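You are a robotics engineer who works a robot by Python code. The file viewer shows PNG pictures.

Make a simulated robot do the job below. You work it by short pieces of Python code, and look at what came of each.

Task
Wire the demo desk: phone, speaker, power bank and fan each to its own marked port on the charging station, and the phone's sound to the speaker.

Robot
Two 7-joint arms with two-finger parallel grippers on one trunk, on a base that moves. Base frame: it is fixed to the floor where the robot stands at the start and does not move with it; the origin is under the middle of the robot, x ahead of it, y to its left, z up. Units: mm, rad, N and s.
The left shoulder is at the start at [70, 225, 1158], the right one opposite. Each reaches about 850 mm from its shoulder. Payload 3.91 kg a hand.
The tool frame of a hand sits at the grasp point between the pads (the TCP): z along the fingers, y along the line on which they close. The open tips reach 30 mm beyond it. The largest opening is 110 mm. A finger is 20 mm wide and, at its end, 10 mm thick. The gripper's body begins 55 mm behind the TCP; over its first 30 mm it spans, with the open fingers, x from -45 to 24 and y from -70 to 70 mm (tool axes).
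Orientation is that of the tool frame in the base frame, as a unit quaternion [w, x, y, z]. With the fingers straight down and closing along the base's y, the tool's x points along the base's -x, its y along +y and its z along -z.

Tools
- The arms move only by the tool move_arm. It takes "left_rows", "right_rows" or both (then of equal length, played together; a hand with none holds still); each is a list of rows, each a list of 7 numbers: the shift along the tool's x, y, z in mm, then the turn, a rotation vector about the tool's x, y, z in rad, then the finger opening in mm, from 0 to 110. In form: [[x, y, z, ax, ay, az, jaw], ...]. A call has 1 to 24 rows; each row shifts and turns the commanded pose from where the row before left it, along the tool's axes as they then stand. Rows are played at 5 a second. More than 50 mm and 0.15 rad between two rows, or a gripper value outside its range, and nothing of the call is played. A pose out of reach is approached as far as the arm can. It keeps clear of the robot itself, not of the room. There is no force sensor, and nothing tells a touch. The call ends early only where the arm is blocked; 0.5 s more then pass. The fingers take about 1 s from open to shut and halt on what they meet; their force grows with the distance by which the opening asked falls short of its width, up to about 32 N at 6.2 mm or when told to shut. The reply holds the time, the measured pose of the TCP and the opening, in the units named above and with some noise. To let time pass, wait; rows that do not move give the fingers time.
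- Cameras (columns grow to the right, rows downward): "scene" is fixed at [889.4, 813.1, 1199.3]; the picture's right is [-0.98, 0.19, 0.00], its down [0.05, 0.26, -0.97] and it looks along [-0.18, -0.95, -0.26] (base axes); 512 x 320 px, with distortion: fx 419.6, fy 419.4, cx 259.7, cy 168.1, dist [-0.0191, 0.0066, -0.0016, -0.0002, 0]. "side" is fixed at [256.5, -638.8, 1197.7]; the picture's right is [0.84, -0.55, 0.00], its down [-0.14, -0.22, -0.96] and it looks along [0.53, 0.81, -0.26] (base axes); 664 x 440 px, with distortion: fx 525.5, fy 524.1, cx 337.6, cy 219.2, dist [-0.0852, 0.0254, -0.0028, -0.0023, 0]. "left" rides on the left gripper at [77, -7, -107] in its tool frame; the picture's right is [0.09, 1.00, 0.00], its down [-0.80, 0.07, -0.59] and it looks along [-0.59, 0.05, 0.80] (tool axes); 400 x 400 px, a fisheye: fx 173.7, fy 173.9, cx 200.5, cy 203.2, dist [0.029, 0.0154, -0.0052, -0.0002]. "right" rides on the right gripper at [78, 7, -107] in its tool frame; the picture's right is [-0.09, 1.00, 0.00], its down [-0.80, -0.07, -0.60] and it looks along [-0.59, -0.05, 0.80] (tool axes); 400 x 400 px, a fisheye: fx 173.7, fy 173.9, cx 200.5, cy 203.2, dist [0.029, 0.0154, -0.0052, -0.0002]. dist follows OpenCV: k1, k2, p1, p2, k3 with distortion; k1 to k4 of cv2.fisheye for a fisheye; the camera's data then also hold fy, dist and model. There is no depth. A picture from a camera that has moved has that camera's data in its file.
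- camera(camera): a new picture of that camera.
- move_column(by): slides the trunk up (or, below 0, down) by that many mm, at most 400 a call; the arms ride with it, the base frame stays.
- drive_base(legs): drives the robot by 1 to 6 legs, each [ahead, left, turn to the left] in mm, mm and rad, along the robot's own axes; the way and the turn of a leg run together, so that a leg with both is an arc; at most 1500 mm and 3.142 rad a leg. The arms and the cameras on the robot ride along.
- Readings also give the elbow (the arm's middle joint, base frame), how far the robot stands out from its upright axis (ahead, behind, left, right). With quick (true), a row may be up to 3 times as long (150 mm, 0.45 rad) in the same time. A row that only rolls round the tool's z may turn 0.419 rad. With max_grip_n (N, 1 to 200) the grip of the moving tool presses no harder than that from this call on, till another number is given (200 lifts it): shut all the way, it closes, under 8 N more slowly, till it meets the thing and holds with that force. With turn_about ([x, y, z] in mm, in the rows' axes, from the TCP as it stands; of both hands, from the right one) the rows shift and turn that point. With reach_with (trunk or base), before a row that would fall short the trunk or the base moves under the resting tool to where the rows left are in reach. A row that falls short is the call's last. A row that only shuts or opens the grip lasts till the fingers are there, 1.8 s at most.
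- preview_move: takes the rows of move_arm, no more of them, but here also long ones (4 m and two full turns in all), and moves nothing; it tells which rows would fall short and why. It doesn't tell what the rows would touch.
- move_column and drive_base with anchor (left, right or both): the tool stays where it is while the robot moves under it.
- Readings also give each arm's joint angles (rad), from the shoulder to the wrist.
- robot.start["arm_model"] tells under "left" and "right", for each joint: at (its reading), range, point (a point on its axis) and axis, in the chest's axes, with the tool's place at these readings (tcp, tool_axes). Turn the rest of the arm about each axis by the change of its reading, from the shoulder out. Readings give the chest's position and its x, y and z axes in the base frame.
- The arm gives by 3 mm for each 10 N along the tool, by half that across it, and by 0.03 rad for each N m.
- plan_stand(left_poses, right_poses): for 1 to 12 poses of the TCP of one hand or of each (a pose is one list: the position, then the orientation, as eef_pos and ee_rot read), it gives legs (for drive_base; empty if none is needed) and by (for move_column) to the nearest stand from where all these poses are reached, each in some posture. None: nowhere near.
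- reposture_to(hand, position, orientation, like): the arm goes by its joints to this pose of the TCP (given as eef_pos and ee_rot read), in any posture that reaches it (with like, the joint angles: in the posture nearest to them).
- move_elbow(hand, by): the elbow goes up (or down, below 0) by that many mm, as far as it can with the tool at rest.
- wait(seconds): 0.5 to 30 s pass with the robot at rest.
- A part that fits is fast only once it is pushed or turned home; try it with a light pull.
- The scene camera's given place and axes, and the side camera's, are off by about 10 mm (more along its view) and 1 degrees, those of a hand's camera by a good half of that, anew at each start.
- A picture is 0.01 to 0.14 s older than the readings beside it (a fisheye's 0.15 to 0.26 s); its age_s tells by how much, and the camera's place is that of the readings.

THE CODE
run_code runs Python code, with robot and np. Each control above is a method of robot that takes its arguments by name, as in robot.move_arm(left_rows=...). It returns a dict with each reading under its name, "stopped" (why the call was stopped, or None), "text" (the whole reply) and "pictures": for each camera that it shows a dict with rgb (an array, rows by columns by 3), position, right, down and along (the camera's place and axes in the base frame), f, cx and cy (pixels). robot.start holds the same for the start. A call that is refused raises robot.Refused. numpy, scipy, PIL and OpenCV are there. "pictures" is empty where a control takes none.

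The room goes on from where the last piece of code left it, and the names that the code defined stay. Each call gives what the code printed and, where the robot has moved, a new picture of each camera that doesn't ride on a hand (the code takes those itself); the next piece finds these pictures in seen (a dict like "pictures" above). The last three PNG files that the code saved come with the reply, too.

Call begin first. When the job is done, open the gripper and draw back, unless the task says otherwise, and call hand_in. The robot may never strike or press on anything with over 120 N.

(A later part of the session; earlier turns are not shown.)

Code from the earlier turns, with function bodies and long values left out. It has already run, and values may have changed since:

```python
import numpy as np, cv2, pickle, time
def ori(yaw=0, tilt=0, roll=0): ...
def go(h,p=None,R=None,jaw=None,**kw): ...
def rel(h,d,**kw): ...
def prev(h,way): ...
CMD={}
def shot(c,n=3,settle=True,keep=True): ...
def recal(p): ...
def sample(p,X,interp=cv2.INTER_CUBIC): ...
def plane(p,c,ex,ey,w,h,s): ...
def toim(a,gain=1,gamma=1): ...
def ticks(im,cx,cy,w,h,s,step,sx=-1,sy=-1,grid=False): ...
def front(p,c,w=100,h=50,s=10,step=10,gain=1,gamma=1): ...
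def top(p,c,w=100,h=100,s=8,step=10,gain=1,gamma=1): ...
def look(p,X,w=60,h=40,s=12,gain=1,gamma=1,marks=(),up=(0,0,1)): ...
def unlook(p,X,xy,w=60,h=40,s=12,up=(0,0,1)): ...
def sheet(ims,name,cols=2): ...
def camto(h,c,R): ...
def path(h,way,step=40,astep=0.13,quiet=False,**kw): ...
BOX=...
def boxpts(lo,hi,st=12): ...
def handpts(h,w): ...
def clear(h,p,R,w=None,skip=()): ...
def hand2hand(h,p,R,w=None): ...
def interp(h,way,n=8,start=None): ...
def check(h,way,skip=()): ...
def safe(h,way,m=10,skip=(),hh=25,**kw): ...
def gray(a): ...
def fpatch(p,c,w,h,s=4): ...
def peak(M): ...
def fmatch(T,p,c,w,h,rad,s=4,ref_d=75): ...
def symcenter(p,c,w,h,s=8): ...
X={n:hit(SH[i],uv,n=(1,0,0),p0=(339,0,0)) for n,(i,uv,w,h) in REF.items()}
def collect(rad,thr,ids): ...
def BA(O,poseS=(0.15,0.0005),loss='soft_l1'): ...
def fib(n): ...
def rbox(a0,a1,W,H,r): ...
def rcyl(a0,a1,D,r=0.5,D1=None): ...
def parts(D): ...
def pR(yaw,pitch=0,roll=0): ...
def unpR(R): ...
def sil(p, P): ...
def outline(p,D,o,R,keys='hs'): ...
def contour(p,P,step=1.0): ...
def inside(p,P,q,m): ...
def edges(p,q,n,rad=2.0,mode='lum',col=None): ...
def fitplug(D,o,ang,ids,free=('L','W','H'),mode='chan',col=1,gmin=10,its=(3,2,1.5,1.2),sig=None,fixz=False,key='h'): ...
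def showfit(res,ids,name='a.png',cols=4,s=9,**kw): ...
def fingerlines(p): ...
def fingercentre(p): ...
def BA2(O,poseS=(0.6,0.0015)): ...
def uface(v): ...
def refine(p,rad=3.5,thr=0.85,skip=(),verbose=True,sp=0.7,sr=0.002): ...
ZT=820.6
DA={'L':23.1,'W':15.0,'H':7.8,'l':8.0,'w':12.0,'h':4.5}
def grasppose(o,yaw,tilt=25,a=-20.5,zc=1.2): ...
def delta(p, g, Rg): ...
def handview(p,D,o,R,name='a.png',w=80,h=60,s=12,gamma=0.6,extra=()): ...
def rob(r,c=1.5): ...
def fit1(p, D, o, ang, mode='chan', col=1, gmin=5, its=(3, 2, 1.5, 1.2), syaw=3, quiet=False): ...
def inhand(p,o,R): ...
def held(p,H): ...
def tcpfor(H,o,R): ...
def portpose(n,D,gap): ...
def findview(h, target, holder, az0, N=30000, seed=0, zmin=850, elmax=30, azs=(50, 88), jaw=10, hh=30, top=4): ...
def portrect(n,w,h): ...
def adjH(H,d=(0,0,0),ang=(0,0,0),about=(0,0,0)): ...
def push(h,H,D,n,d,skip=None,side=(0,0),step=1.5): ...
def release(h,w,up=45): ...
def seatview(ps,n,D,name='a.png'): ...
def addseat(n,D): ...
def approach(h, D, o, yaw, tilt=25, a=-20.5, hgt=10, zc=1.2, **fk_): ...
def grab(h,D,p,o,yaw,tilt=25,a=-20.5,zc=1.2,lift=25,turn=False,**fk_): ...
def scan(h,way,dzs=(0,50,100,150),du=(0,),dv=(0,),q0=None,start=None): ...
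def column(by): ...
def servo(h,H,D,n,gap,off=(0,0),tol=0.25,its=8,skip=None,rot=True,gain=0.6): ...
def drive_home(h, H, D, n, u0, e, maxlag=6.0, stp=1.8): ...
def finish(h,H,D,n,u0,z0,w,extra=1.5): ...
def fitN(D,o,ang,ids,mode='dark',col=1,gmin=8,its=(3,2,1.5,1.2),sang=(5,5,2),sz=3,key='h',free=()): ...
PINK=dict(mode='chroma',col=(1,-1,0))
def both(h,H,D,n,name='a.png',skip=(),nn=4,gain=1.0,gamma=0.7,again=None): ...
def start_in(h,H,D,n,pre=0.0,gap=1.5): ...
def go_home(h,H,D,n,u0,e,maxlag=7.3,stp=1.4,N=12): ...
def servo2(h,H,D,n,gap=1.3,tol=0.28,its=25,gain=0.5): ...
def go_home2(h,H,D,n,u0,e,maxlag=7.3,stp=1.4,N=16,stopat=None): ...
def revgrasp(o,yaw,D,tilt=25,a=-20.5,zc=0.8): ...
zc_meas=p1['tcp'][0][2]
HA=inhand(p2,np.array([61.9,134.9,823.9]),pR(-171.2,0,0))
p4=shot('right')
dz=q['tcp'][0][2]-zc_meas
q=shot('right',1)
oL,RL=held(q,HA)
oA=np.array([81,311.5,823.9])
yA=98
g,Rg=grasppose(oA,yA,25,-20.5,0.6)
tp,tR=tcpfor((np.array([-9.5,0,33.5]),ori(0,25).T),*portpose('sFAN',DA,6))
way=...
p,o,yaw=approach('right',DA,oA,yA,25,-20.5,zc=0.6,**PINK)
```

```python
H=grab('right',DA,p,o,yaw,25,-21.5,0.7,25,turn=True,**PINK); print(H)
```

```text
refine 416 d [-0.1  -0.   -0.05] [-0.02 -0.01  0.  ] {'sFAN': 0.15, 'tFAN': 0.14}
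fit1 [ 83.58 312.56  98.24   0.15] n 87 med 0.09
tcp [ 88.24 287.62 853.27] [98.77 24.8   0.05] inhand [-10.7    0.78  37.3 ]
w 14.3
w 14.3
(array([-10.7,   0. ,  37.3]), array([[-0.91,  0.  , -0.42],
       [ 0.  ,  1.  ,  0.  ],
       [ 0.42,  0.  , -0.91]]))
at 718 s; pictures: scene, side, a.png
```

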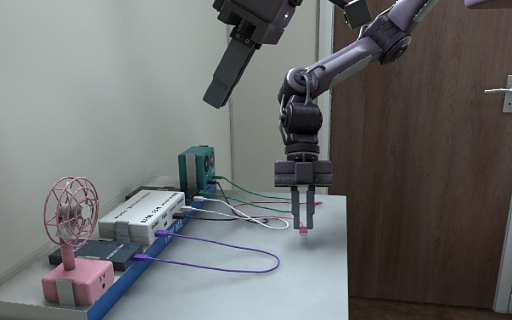

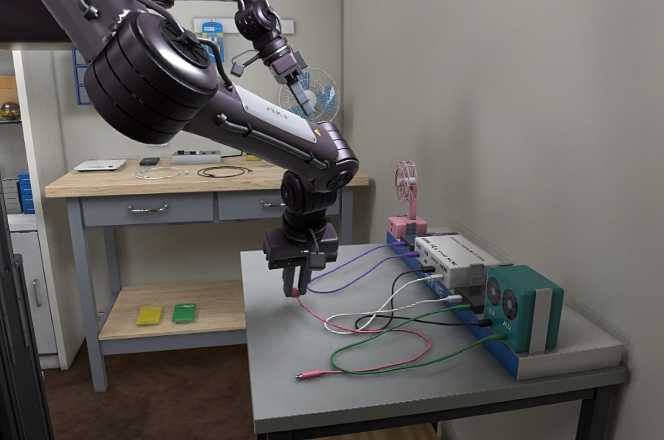

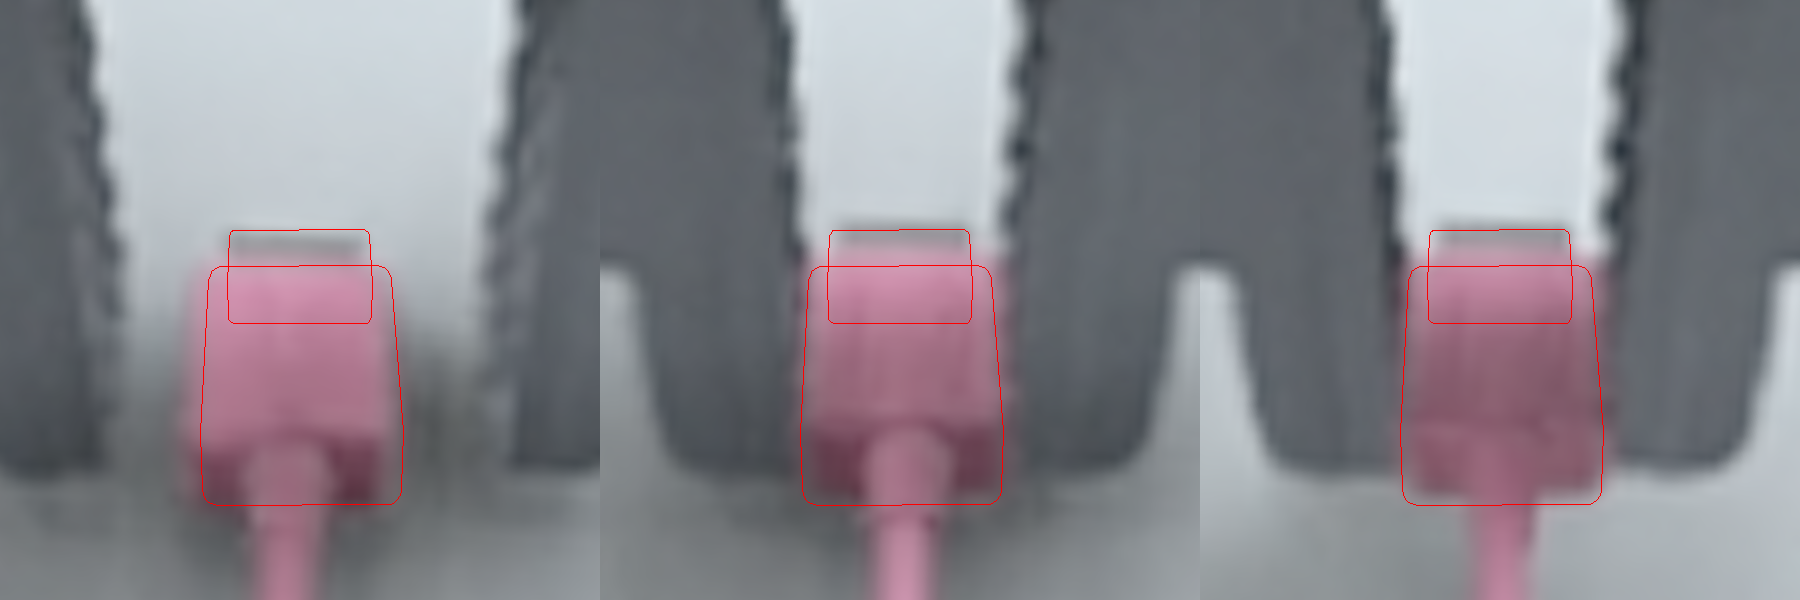

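```python
H=adjH(H,(0.5,-0.3,0.9),(0,0,0))
tp,tR=tcpfor(H,*portpose('sFAN',DA,14)); print(tp)
safe('right',[([80,335,910],ori(80,25)),([120,370,960],ori(45,25)),([200,365,1000],ori(10,25)),([235,355,1010],tR)],quiet=True,step=20)
column(-80)
res=findview('left',X['sFAN']-[12,0,0],[(tp,tR),(tp+[24,0,0],tR)],-1,zmin=880,N=25000)
```

```text
[296.31 353.59 897.6 ]
None
left t 723.4 pos [ 149.8   600.34 1078.6 ] ori [ 0.05 30.21  0.07] w 9.3 | err [-0.2   0.34  0.6 ] [ 0.07 -0.21  0.05] q [ 1.33  1.37 -1.46  2.21 -1.1  -0.49  2.27]
right t 723.4 pos [235.2  355.61 927.8 ] ori [-0.12 25.1  -0.16] w 14.3 | err [ 0.2   0.61 -2.2 ] [-0.16 -0.3   0.21] q [ 0.55  0.04 -0.86  1.31 -0.48 -1.33  1.33]
at 723 s; pictures: scene, side
```

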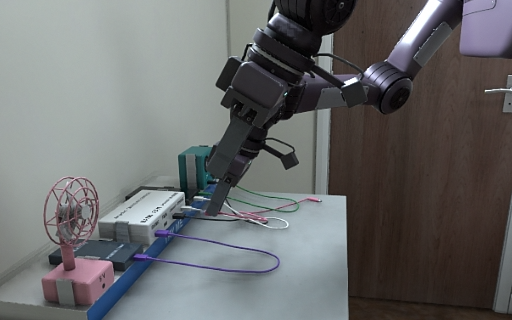

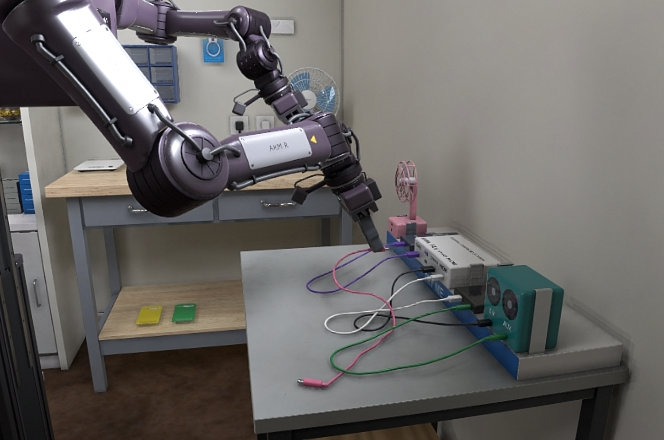

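```python
X['tmp']=np.array([340.,311,893])
tp2,tR2=tcpfor(H,*portpose('tmp',DA,14)); print(tp2)
safe('right',[(tp2+[-20,10,5],tR2),(tp2,tR2)],quiet=True,step=15)
safe('left',[([200,540,1040],ori(-20,55,-10)),([260,490,1010],ori(-33,70,-18)),([305,448,980],ori(-38,76,-20),10)],quiet=True)
p,v=both('right',H,DA,'tmp',nn=5)
```

```text
[292.14 311.58 921.47]
refine 419 d [ 0.29  0.12 -0.66] [ 0.08  0.01 -0.04] {'t5v': 0.04, 'sFAN': 0.07, 'tBANK': 0.07}
refine 420 d [-0.57 -0.5   0.19] [-0.02  0.   -0.05] {'tSPK': 0.13, 'sFAN': 0.25, 'tBANK': 0.06}
tip-port [-12.89  -0.44  -2.18] ang [-0.14  0.17  0.09]
at 728 s; pictures: scene, side, a.png
```

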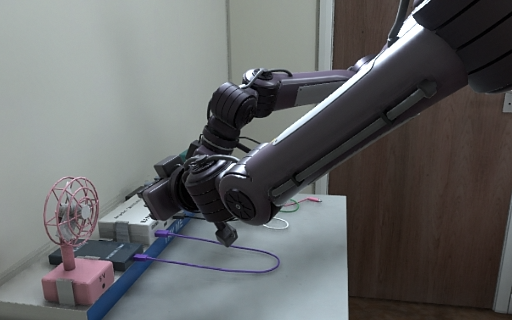

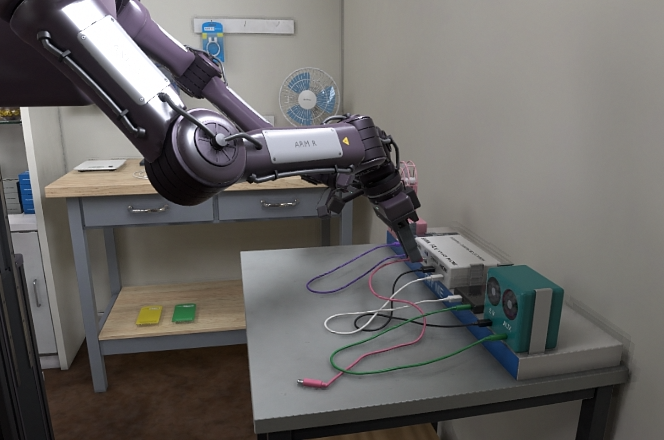

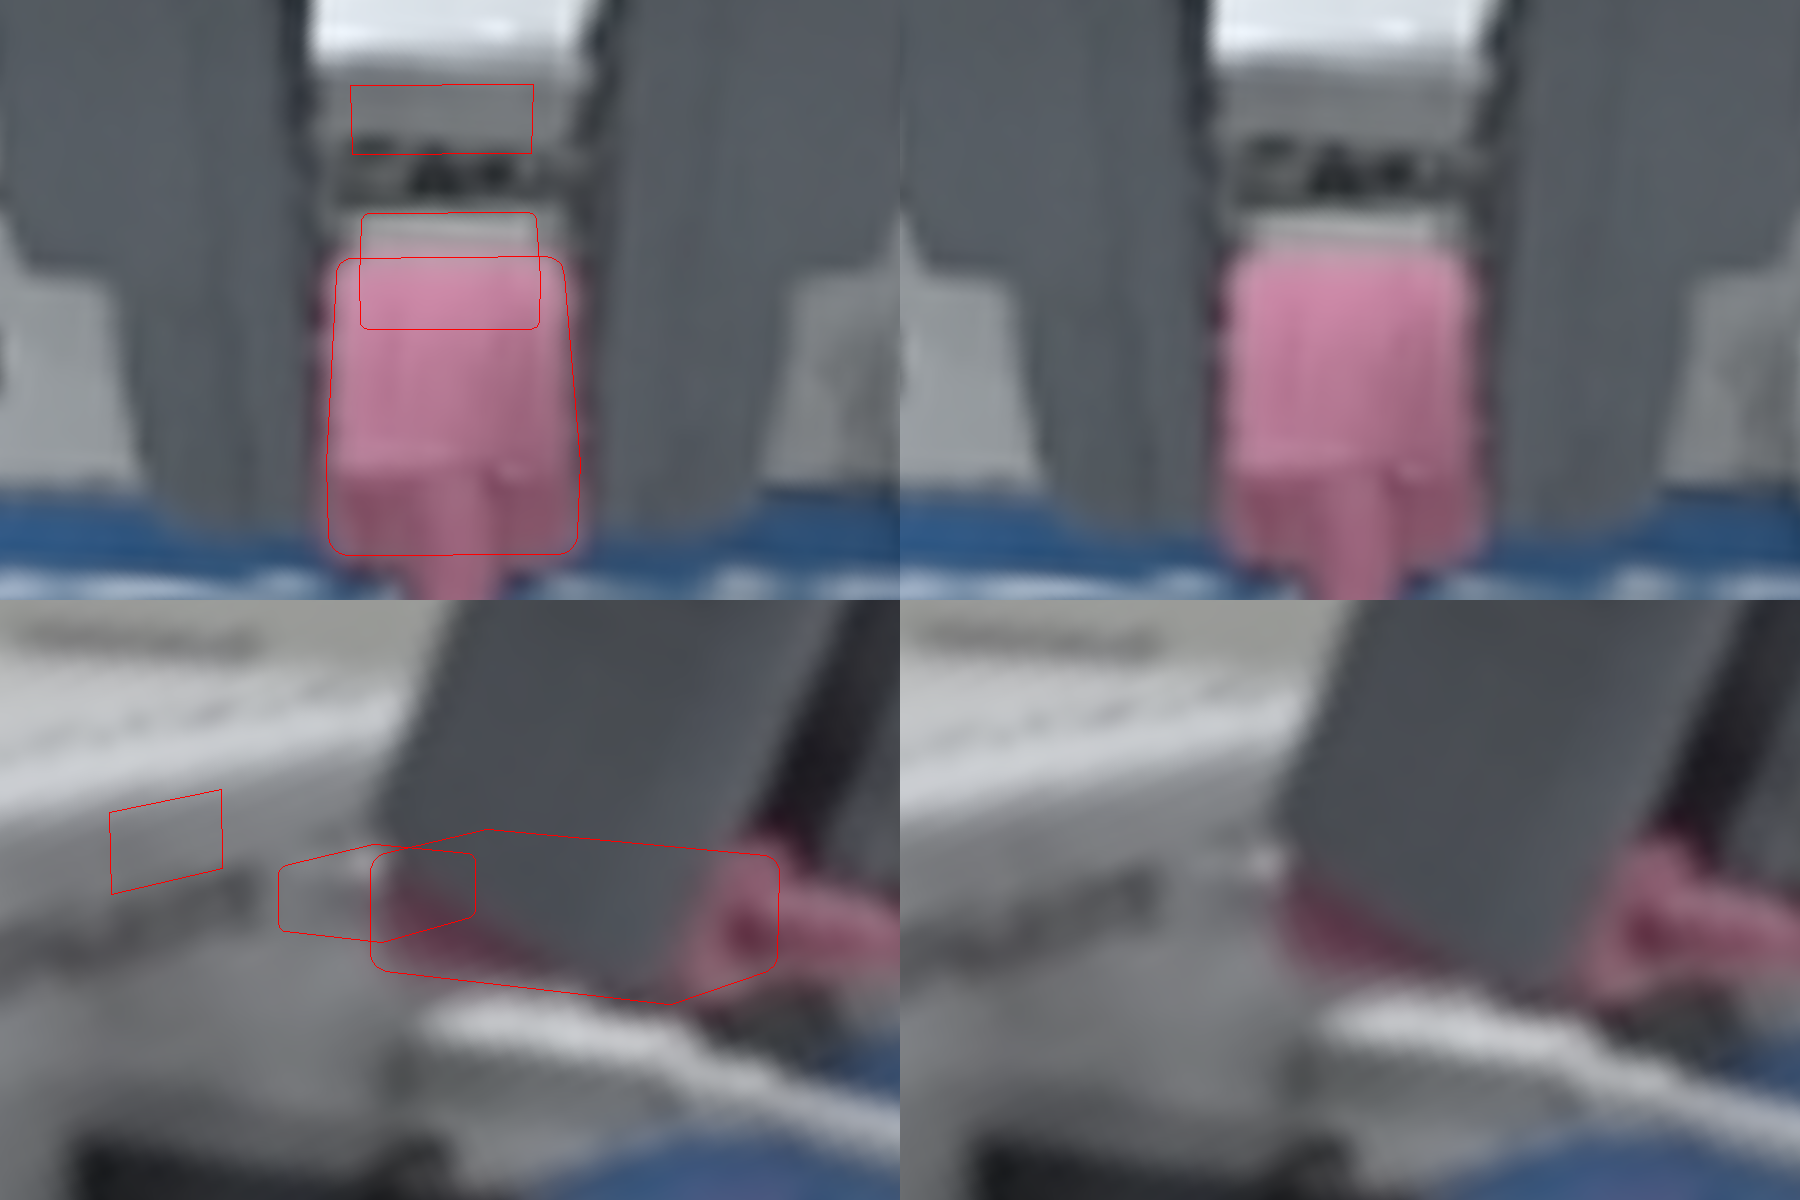

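```python
H=adjH(H,(-0.9,0,0.2),(0,0,0))
rel('right',[-32,0,-4],step=10,quiet=True)
p,v=both('right',H,DA,'tmp',nn=6,gain=1.2)
```

```text
refine 421 d [ 0.27 -0.87 -0.1 ] [ 0.05  0.   -0.08] {'t5v': 0.02, 'tBANK': 0.04}
refine 422 d [-0.43 -0.43  0.27] [-0.04  0.   -0.05] {'tSPK': 0.12, 'tPH': 0.05, 'sFAN': 0.1, 'tBANK': 0.12, 'tFAN': 0.23}
tip-port [-45.8    0.44  -6.91] ang [-0.23  0.11  0.06]
at 730 s; pictures: scene, side, a.png
```

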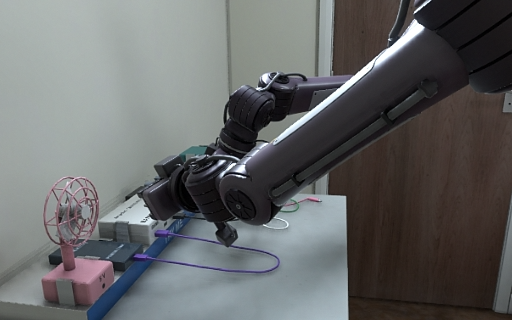

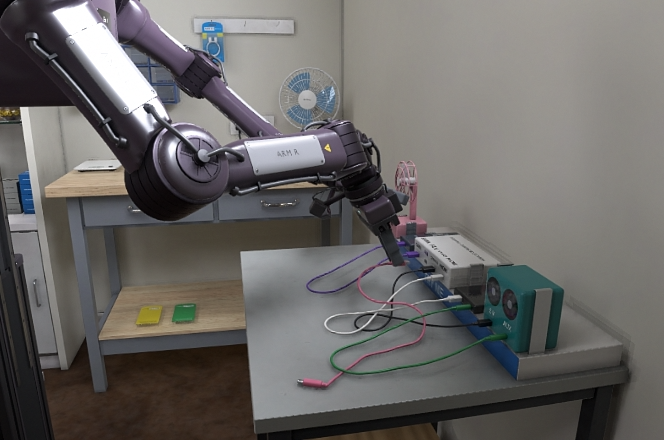

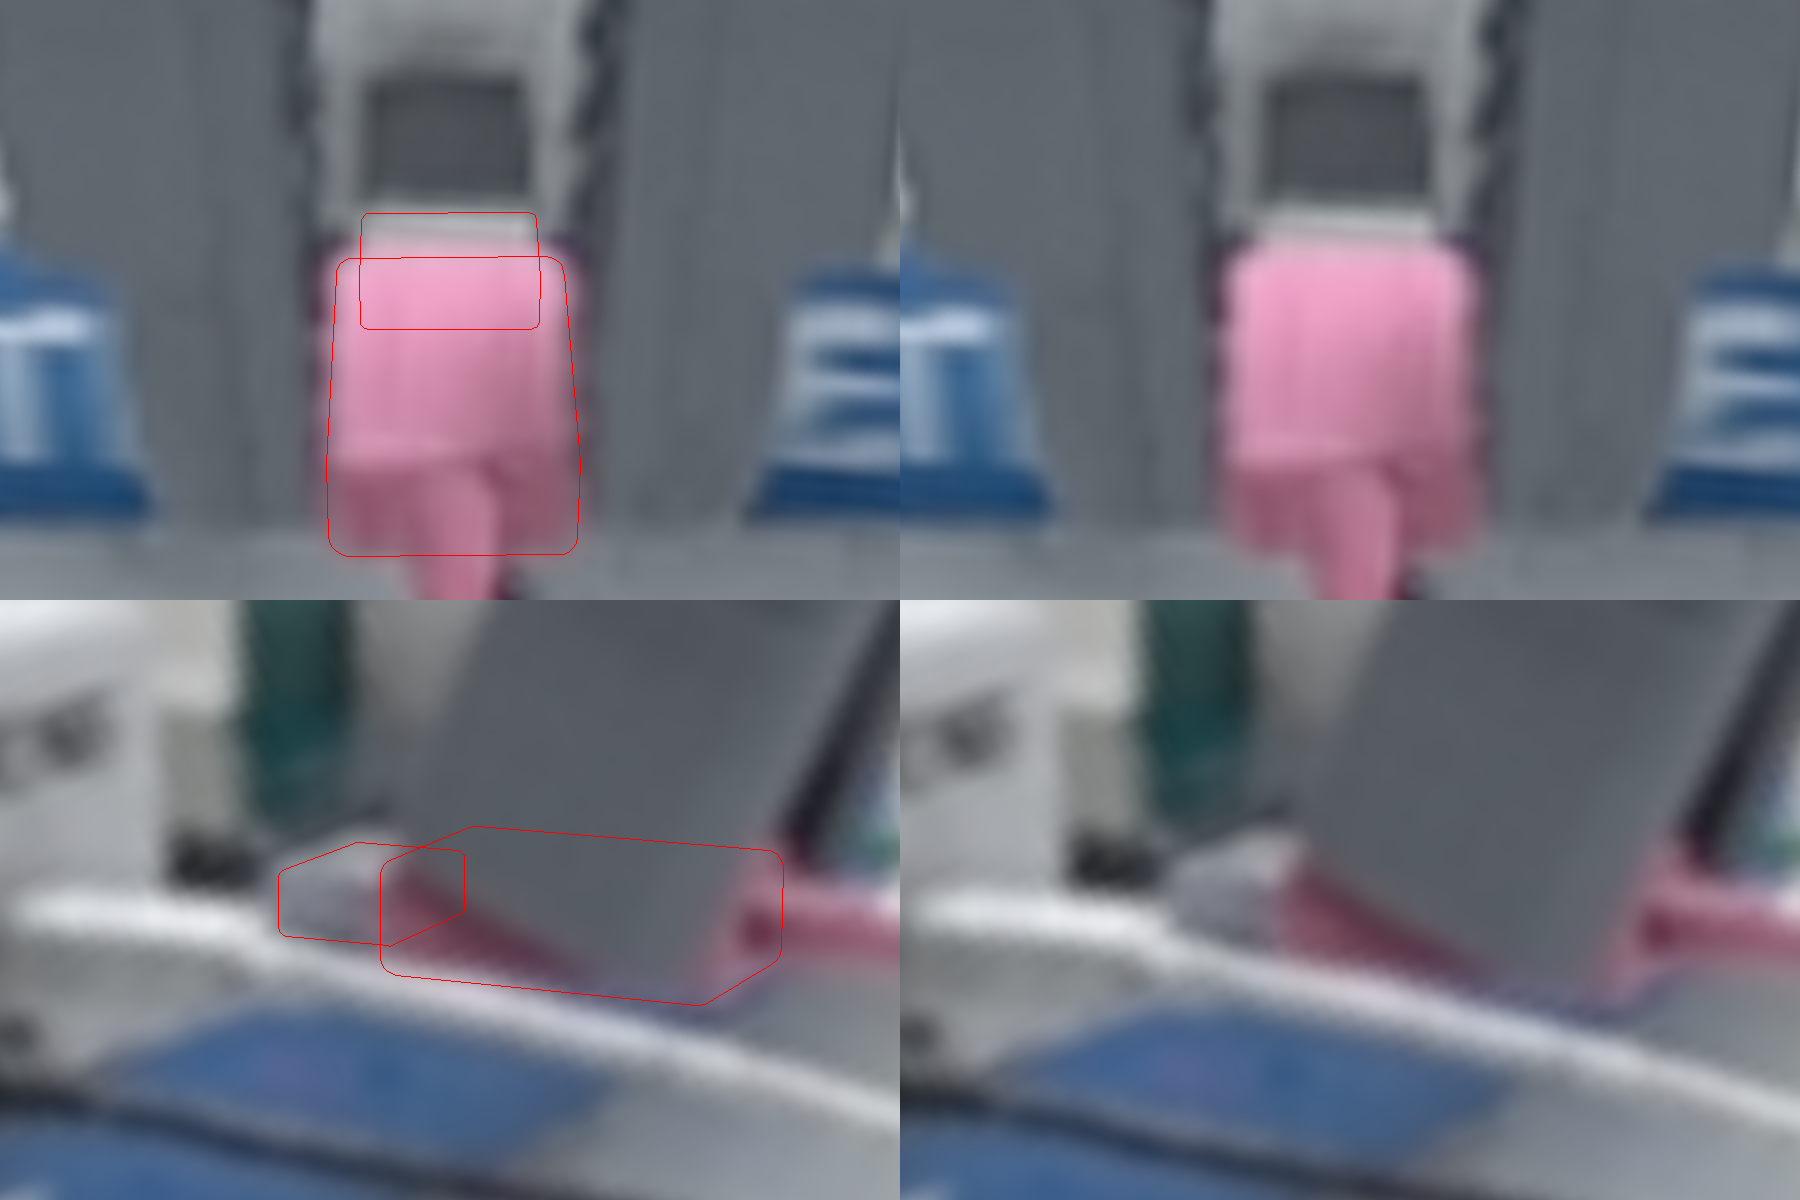

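```python
H=adjH(H,(0.2,0,0.3),(0,0,0))
del X['tmp']
safe('left',[([262,500,1000],ori(-33,72,-18))],quiet=True)
tp,tR=tcpfor(H,*portpose('sFAN',DA,12)); print(tp)
safe('right',[([270,353,915],tR),(tp+[-5,0,3],tR)],quiet=True,step=12)
e=servo('right',H,DA,'sFAN',6,tol=0.35,its=6)
p,v=both('right',H,DA,'sFAN',nn=5,skip=('sFAN',))
```

```text
[299.01 353.58 897.1 ]
 tip-port [-15.78   0.49  -0.71] ang [-0.18  0.09 -0.  ] lm 4 cmd [294.01 353.58 900.1 ]
 tip-port [-6.29 -0.38 -0.06] ang [-0.17  0.1   0.01] lm 4 cmd [303.29 353.23 900.52]
 tip-port [-6.22 -0.23  0.12] ang [-0.17  0.12  0.01] lm 4 cmd [303.47 353.46 900.56]
refine 426 d [-0.51 -0.97 -0.85] [ 0.04  0.02 -0.  ] {'t5v': 0.2, 'tPH': 0.15, 'fanB': 0.07, 'tfan': 0.01}
refine 427 d [ 0.51 -0.87  0.09] [-0.06 -0.03 -0.  ] {'tFAN': 0.03, 'fanB': 0.05, 'tfan': 0.03}
tip-port [-6.25 -0.23  0.1 ] ang [-0.17  0.12  0.01]
at 737 s; pictures: scene, side, a.png
```

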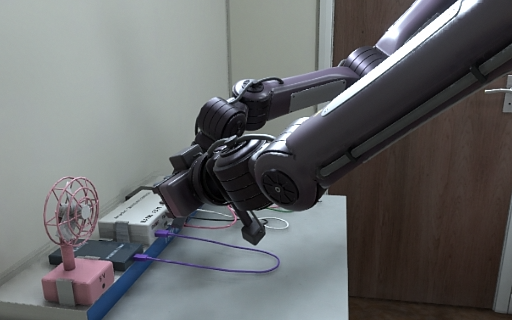

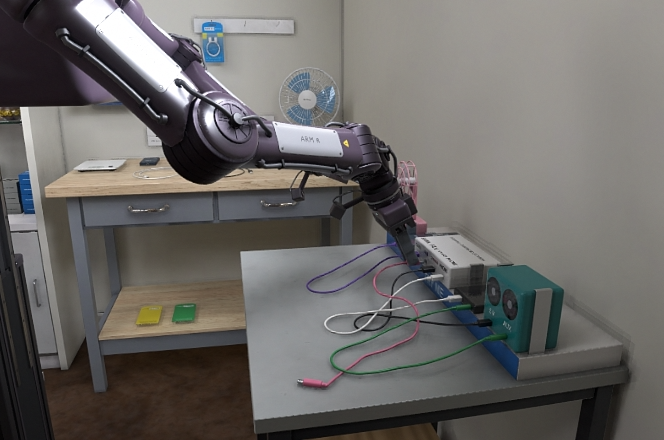

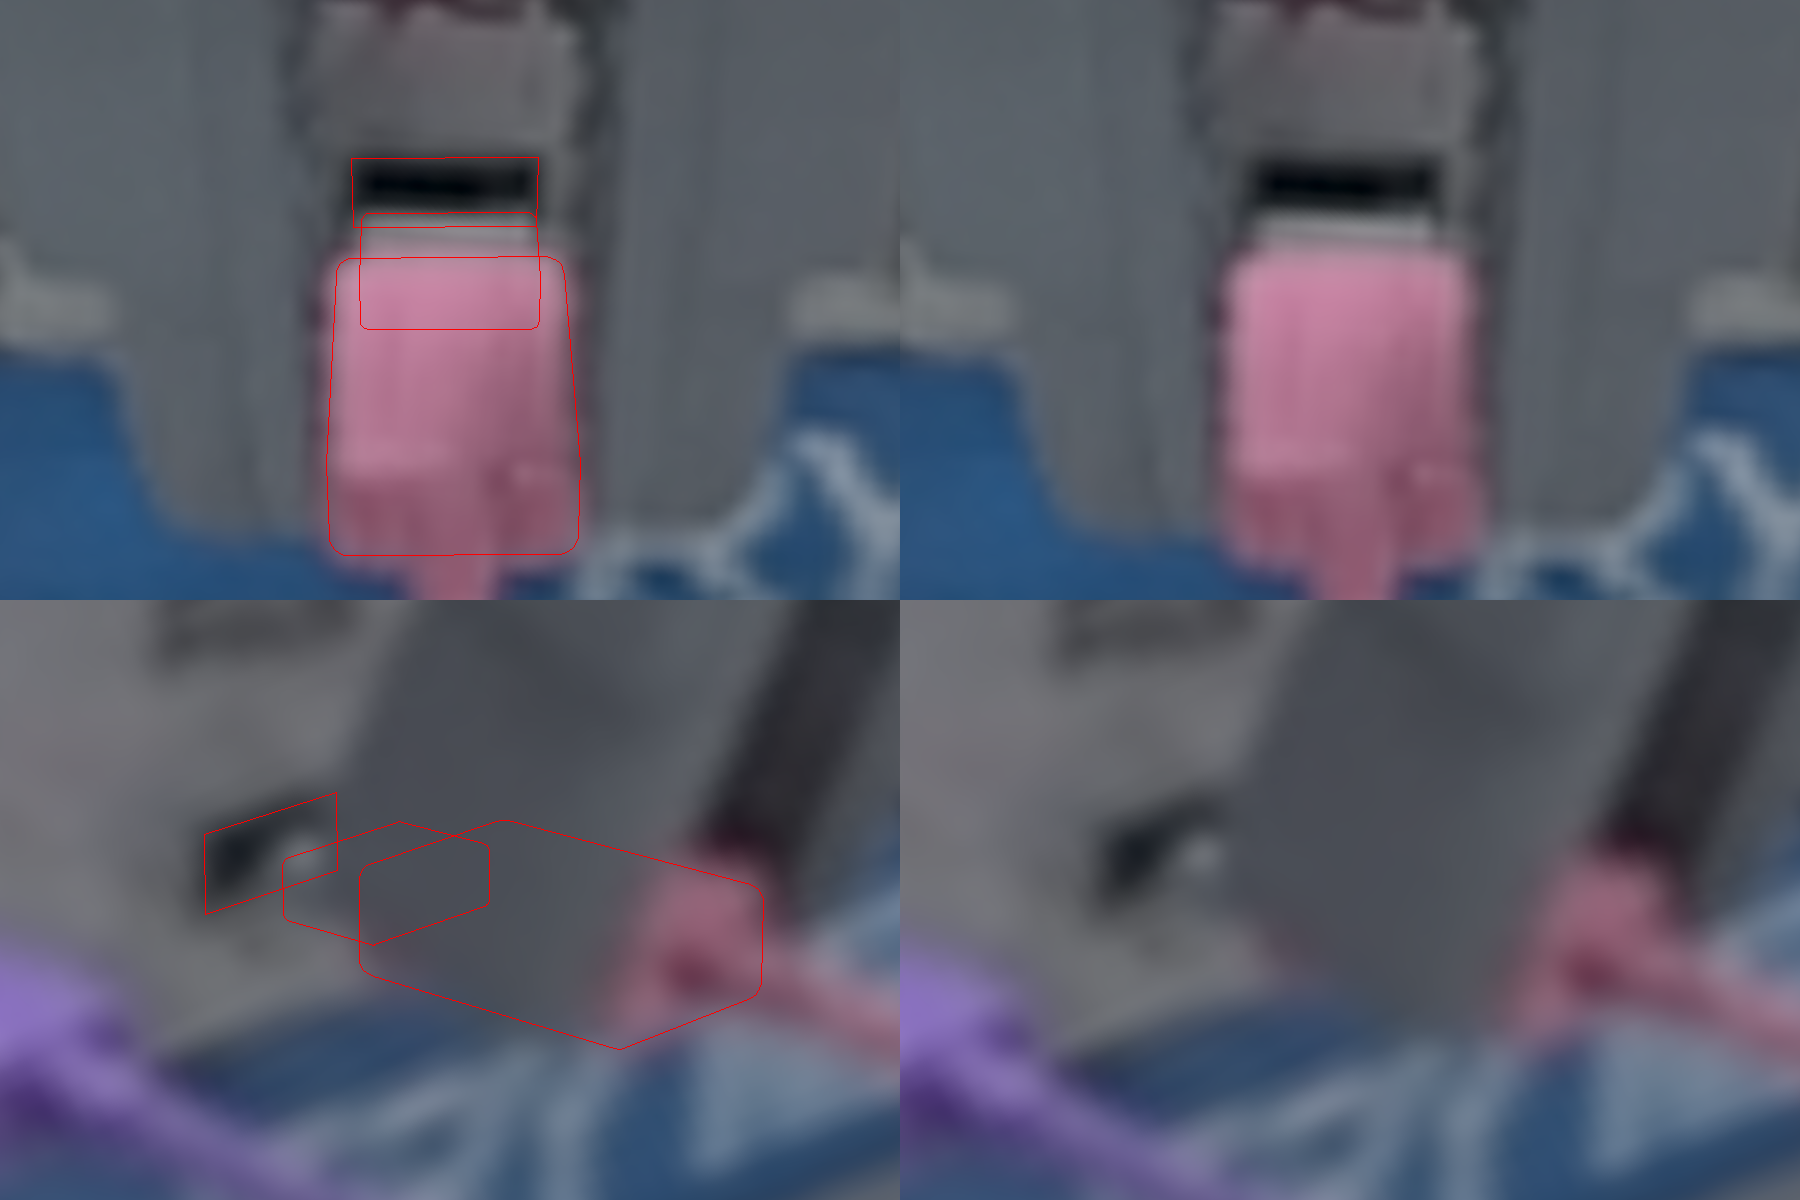

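```python
e,u0,z0=start_in('right',H,DA,'sFAN',pre=0.1)
print(e)
```

```text
tip-port [-6.25 -0.26  0.08] ang [-0.17  0.11  0.01] lm 4 cmd [303.47 353.46 900.56]
 tip-port [-2.11 -0.58 -0.14] ang [-0.13  0.1   0.04] lm 4 cmd [307.72 353.59 900.52]
 tip-port [-1.89  0.58  0.59] ang [-0.18  0.09  0.  ] lm 4 cmd [308.09 353.94 900.6 ]
 tip-port [-2.26  0.1  -0.7 ] ang [-0.16  0.09  0.02] lm 4 cmd [308.32 353.59 900.25]
 tip-port [-1.75  0.07  0.24] ang [-0.16  0.09  0.02] lm 4 cmd [308.77 353.52 900.66]
 tip-port [-1.27  0.13  0.09] ang [-0.16  0.08  0.01] lm 4 cmd [308.93 353.48 900.52]
 push 2.0 tip-port [-0.02 -0.13  0.05] ang [-0.09 -0.05  0.06] lm 4 cmd [310.93 353.5  900.32] read-cmd [-0.62 -0.12 -2.12] w 14.3
 push 1.8 tip-port [ 1.02 -0.22  0.12] ang [-0.17  0.02 -0.06] lm 4 cmd [312.73 353.6  900.  ] read-cmd [-0.78  0.02 -1.5 ] w 14.3
 push 1.2 tip-port [ 1.56 -0.22  0.01] ang [-0.15 -0.1  -0.08] lm 4 cmd [313.93 353.77 899.69] read-cmd [-2.72  1.38 -1.99] w 14.3
u0 310.19147919221683 z0 900.4265438964065 lag 2.174459484588014
[ 1.56 -0.22  0.01]
at 746 s; pictures: scene, side
```

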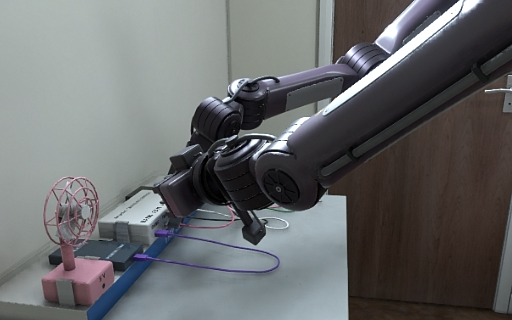

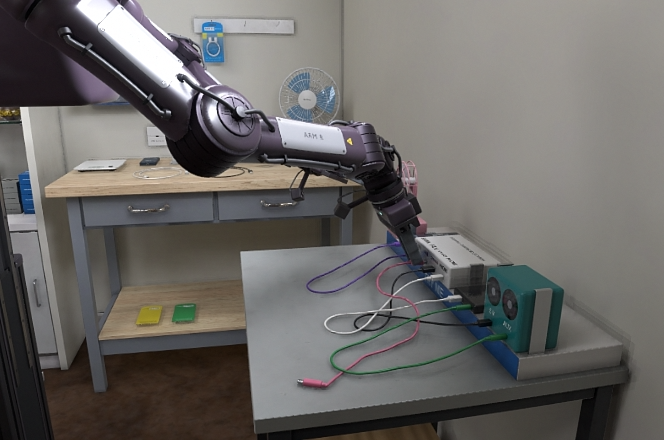

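```python
e=go_home('right',H,DA,'sFAN',u0,e)
p,v=both('right',H,DA,'sFAN',skip=('sFAN',))
```

```text
push 1.4 tip-port [ 2.48 -0.09  0.04] ang [-0.15 -0.14 -0.12] lm 4 cmd [315.33 353.85 899.44] read-cmd [-2.11  0.07 -0.94] w 14.3
   lag 2.66
 push 1.4 tip-port [ 2.82 -0.03  0.1 ] ang [-0.15 -0.23 -0.17] lm 4 cmd [316.73 353.88 899.19] read-cmd [-3.19  0.06 -0.69] w 14.3
   lag 3.72
 push 1.4 tip-port [3.69 0.12 0.01] ang [-0.21 -0.22 -0.25] lm 4 cmd [318.13 353.88 898.94] read-cmd [-4.33  1.02 -1.44] w 14.3
   lag 4.25
 push 1.4 tip-port [ 5.86  0.26 -0.23] ang [-0.26 -0.24 -0.22] lm 4 cmd [319.53 353.83 898.69] read-cmd [-2.59 -0.03 -0.99] w 14.3
   lag 3.48
 push 1.4 tip-port [ 7.05  0.23 -0.24] ang [-0.17 -0.22 -0.15] lm 4 cmd [320.93 353.72 898.44] read-cmd [-3.36  0.66 -0.74] w 14.3
   lag 3.68
refine 442 d [-0.46 -0.21  0.07] [0.02 0.01 0.02] {'t5v': 0.08, 'tPH': 0.08, 'fanB': 0.09, 'tfan': 0.05}
refine 443 d [-0.38 -0.13 -0.94] [-0.04  0.06  0.01] {'fanB': 0.02, 'tfan': 0.03}
tip-port [ 7.1   0.23 -0.25] ang [-0.17 -0.21 -0.14]
at 752 s; pictures: scene, side, a.png
```

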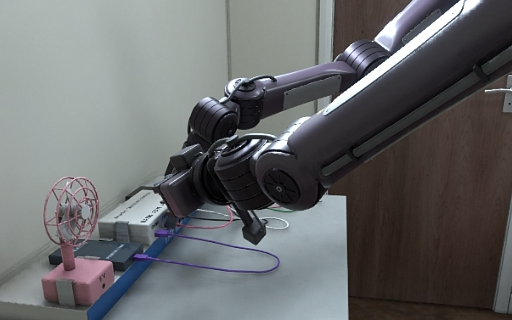

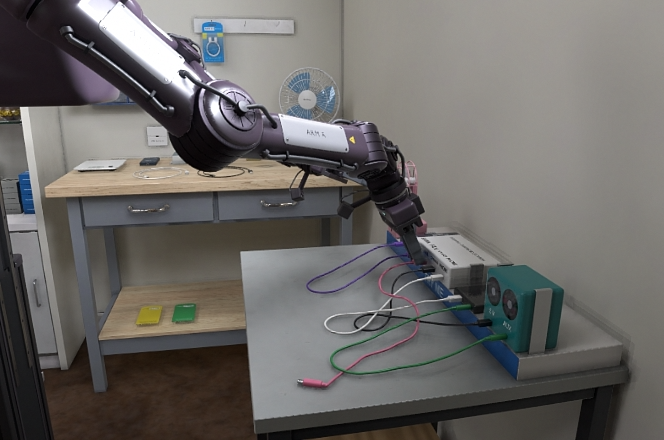

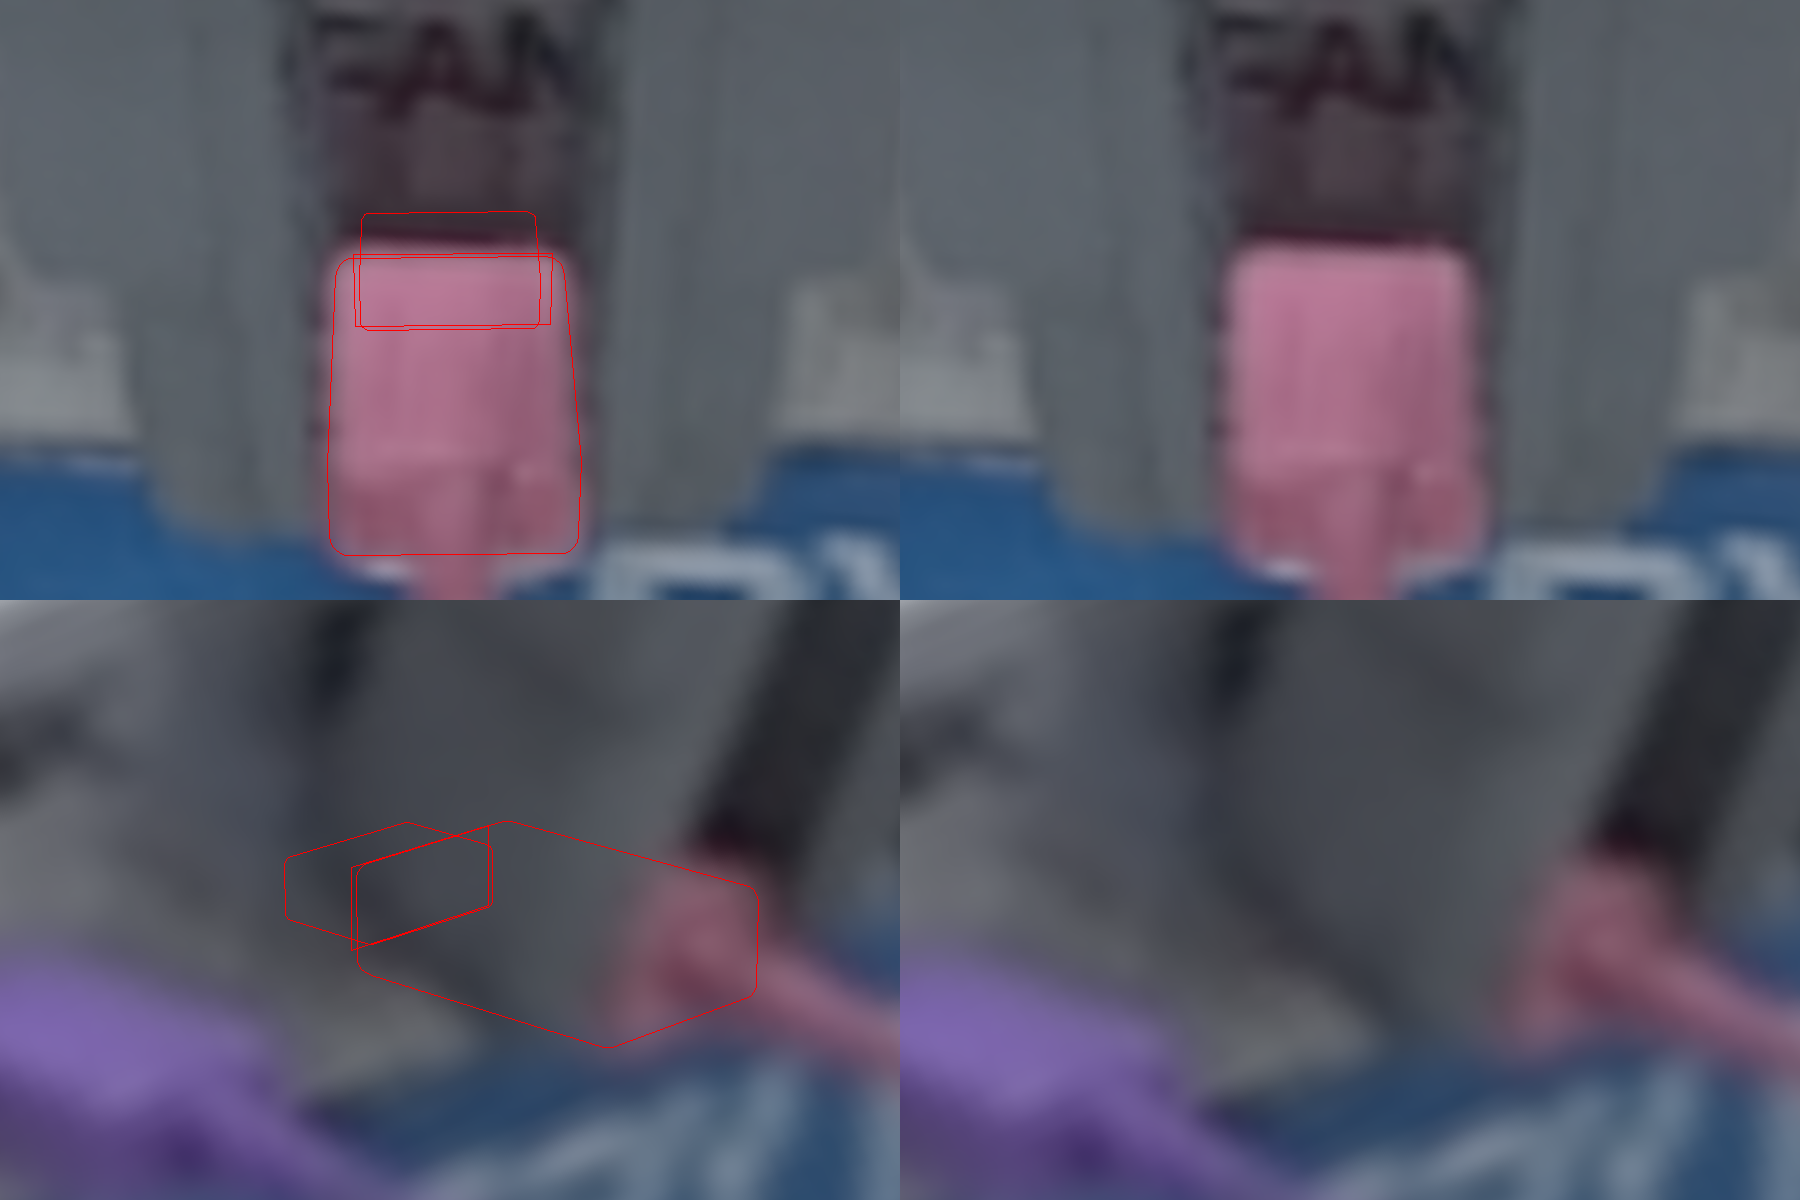

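```python
for k in range(6):
    last=e[0]
    e=push('right',H,DA,'sFAN',1.2,side=(float(np.clip(-0.3*(e[1]-0.1),-.1,.1)),0))
    lag=CMD['right'][0][0]-u0-e[0]; print('lag',lag)
    if lag>6.3: break
```

```text
push 1.2 tip-port [ 7.98  0.16 -0.29] ang [-0.14 -0.17 -0.11] lm 4 cmd [322.13 353.67 898.44] read-cmd [-3.84  0.25 -0.94] w 14.3
lag 3.9511688590296554
 push 1.2 tip-port [ 8.03  0.13 -0.32] ang [-0.12 -0.27 -0.14] lm 4 cmd [323.33 353.65 898.44] read-cmd [-4.9   0.21 -0.84] w 14.3
lag 5.104171177900483
right t 753.7 pos [318.51 353.9  897.6 ] ori [-0.18 24.46 -0.51] w 14.3 | err [-6.01  0.27 -0.84] [-0.51  0.34  0.15] q [ 0.78 -0.12 -0.84  0.76 -0.38 -1.06  1.17]
 push 1.2 tip-port [ 8.08  0.14 -0.41] ang [-0.13 -0.43 -0.2 ] lm 4 cmd [324.53 353.63 898.44] read-cmd [-5.92  0.31 -0.84] w 14.3
lag 6.256874498241936
right t 754.6 pos [318.7  353.97 897.5 ] ori [-0.03 24.31 -0.45] w 14.3 | err [-7.03  0.36 -0.94] [-0.45  0.49  0.3 ] q [ 0.78 -0.12 -0.84  0.75 -0.38 -1.06  1.16]
 push 1.2 tip-port [ 8.12  0.18 -0.58] ang [-0.1  -0.52 -0.25] lm 4 cmd [325.73 353.61 898.44] read-cmd [-7.03  0.36 -0.94] w 14.3
lag 7.410781490372242
at 755 s; pictures: scene, side
```

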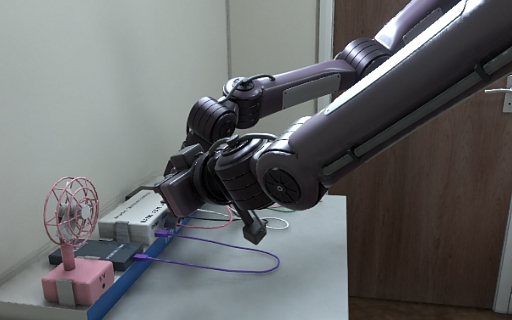

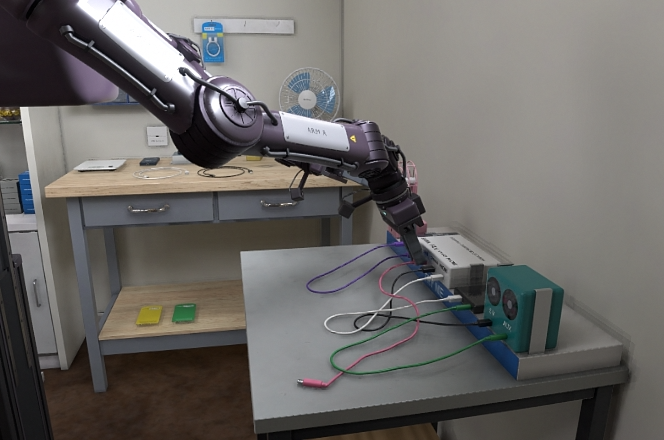

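```python
p,v=finish('right',H,DA,'sFAN',u0+0.4,z0-0.6,26,extra=0.01)
```

```text
right t 755.4 pos [318.7  353.97 897.5 ] ori [-0.25 24.19 -0.42] w 14.3 | err [-7.04  0.36 -0.94] [-0.42  0.61  0.08] q [ 0.78 -0.12 -0.84  0.75 -0.38 -1.06  1.16]
 push 0.01 tip-port [ 8.13  0.19 -0.6 ] ang [-0.1  -0.54 -0.26] lm 4 cmd [325.74 353.61 898.44] read-cmd [-7.04  0.36 -0.94] w 14.3
 push -7.015674126652755 tip-port [ 8.14  0.29 -0.49] ang [-0.16  0.16  0.06] lm 5 cmd [318.72 353.65 899.83] read-cmd [-0.39  0.17 -2.73] w 14.3
 push -1.8 tip-port [ 8.03  0.17 -0.56] ang [-0.22  0.36  0.06] lm 4 cmd [316.92 353.66 900.13] read-cmd [ 1.19  0.18 -3.13] w 14.3
after pull -0.1
refine 451 d [ 0.37 -0.23 -0.52] [-0.04  0.   -0.06] {'tPH': 0.1, 'tFAN': 0.12, 'fanB': 0.02, 'tfan': 0.03}
refine 452 d [ 1.18 -1.86 -0.91] [-0.15 -0.02  0.01] {'tBANK': 0.07, 'tFAN': 0.09, 'fanB': 0.07, 'tfan': 0.05}
at 763 s; pictures: scene, side, a.png
```

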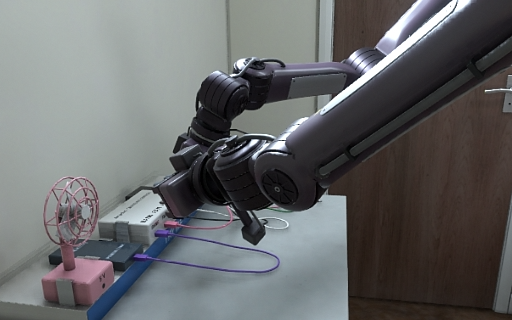

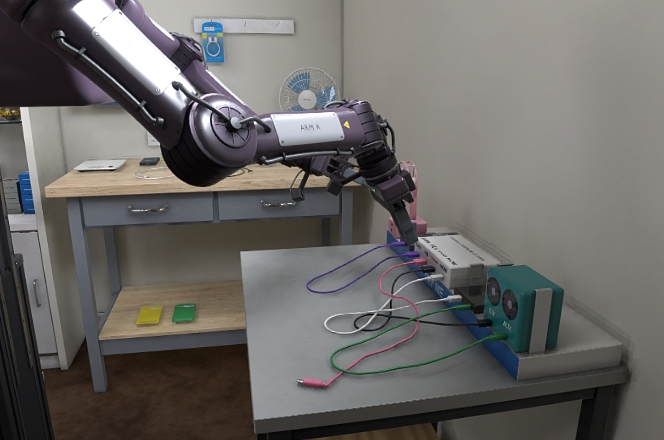

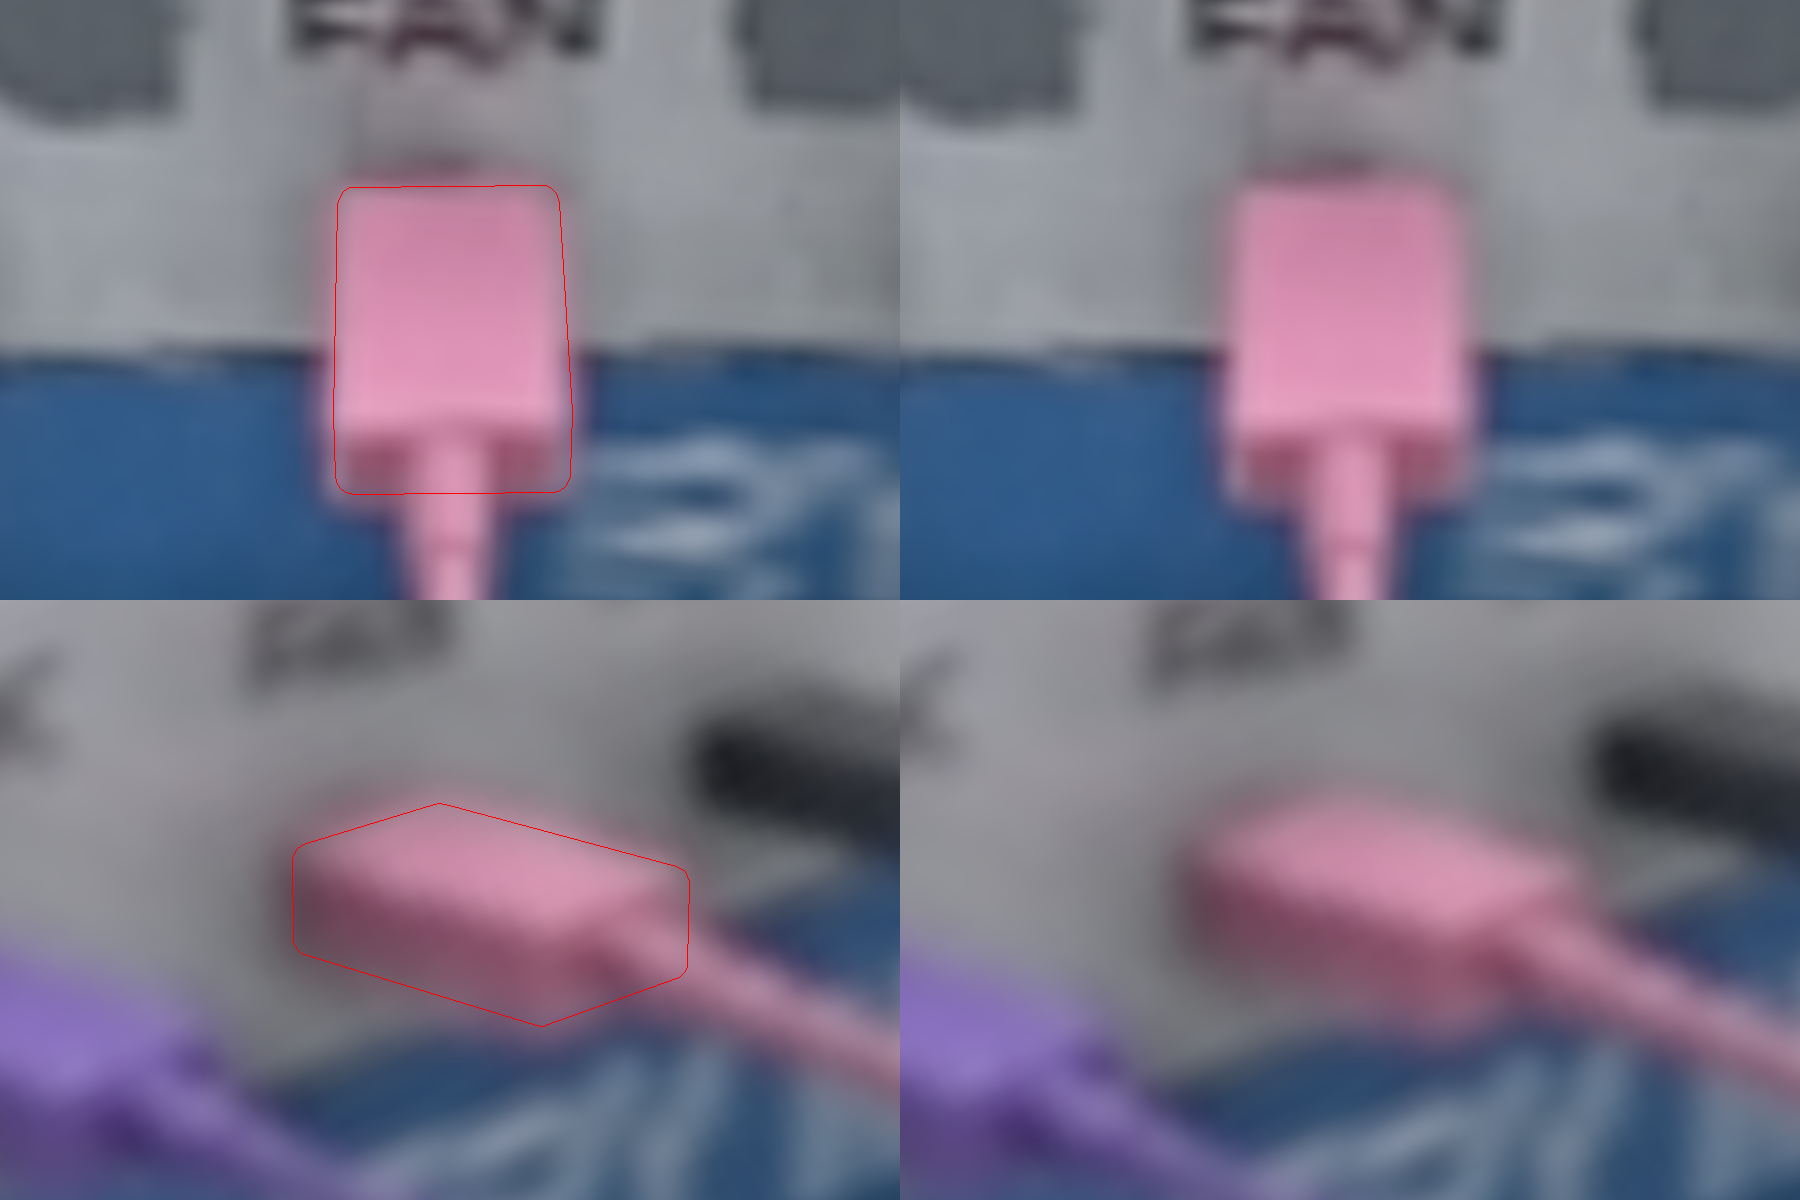

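```python
safe('left',[([200,540,1040],ori(-20,55,-10)),([150,600,1060],ori(0,30))],quiet=True)
safe('right',[([255,345,985],ori(0,22)),([215,150,1010],ori(0,8),30)],quiet=True)
p=refine(shot('right',4))
top(p,[170,200,ZT+3],w=480,h=360,s=3.2,step=50).save('b.png')
```

```text
refine: none
at 771 s; pictures: scene, side, b.png
```

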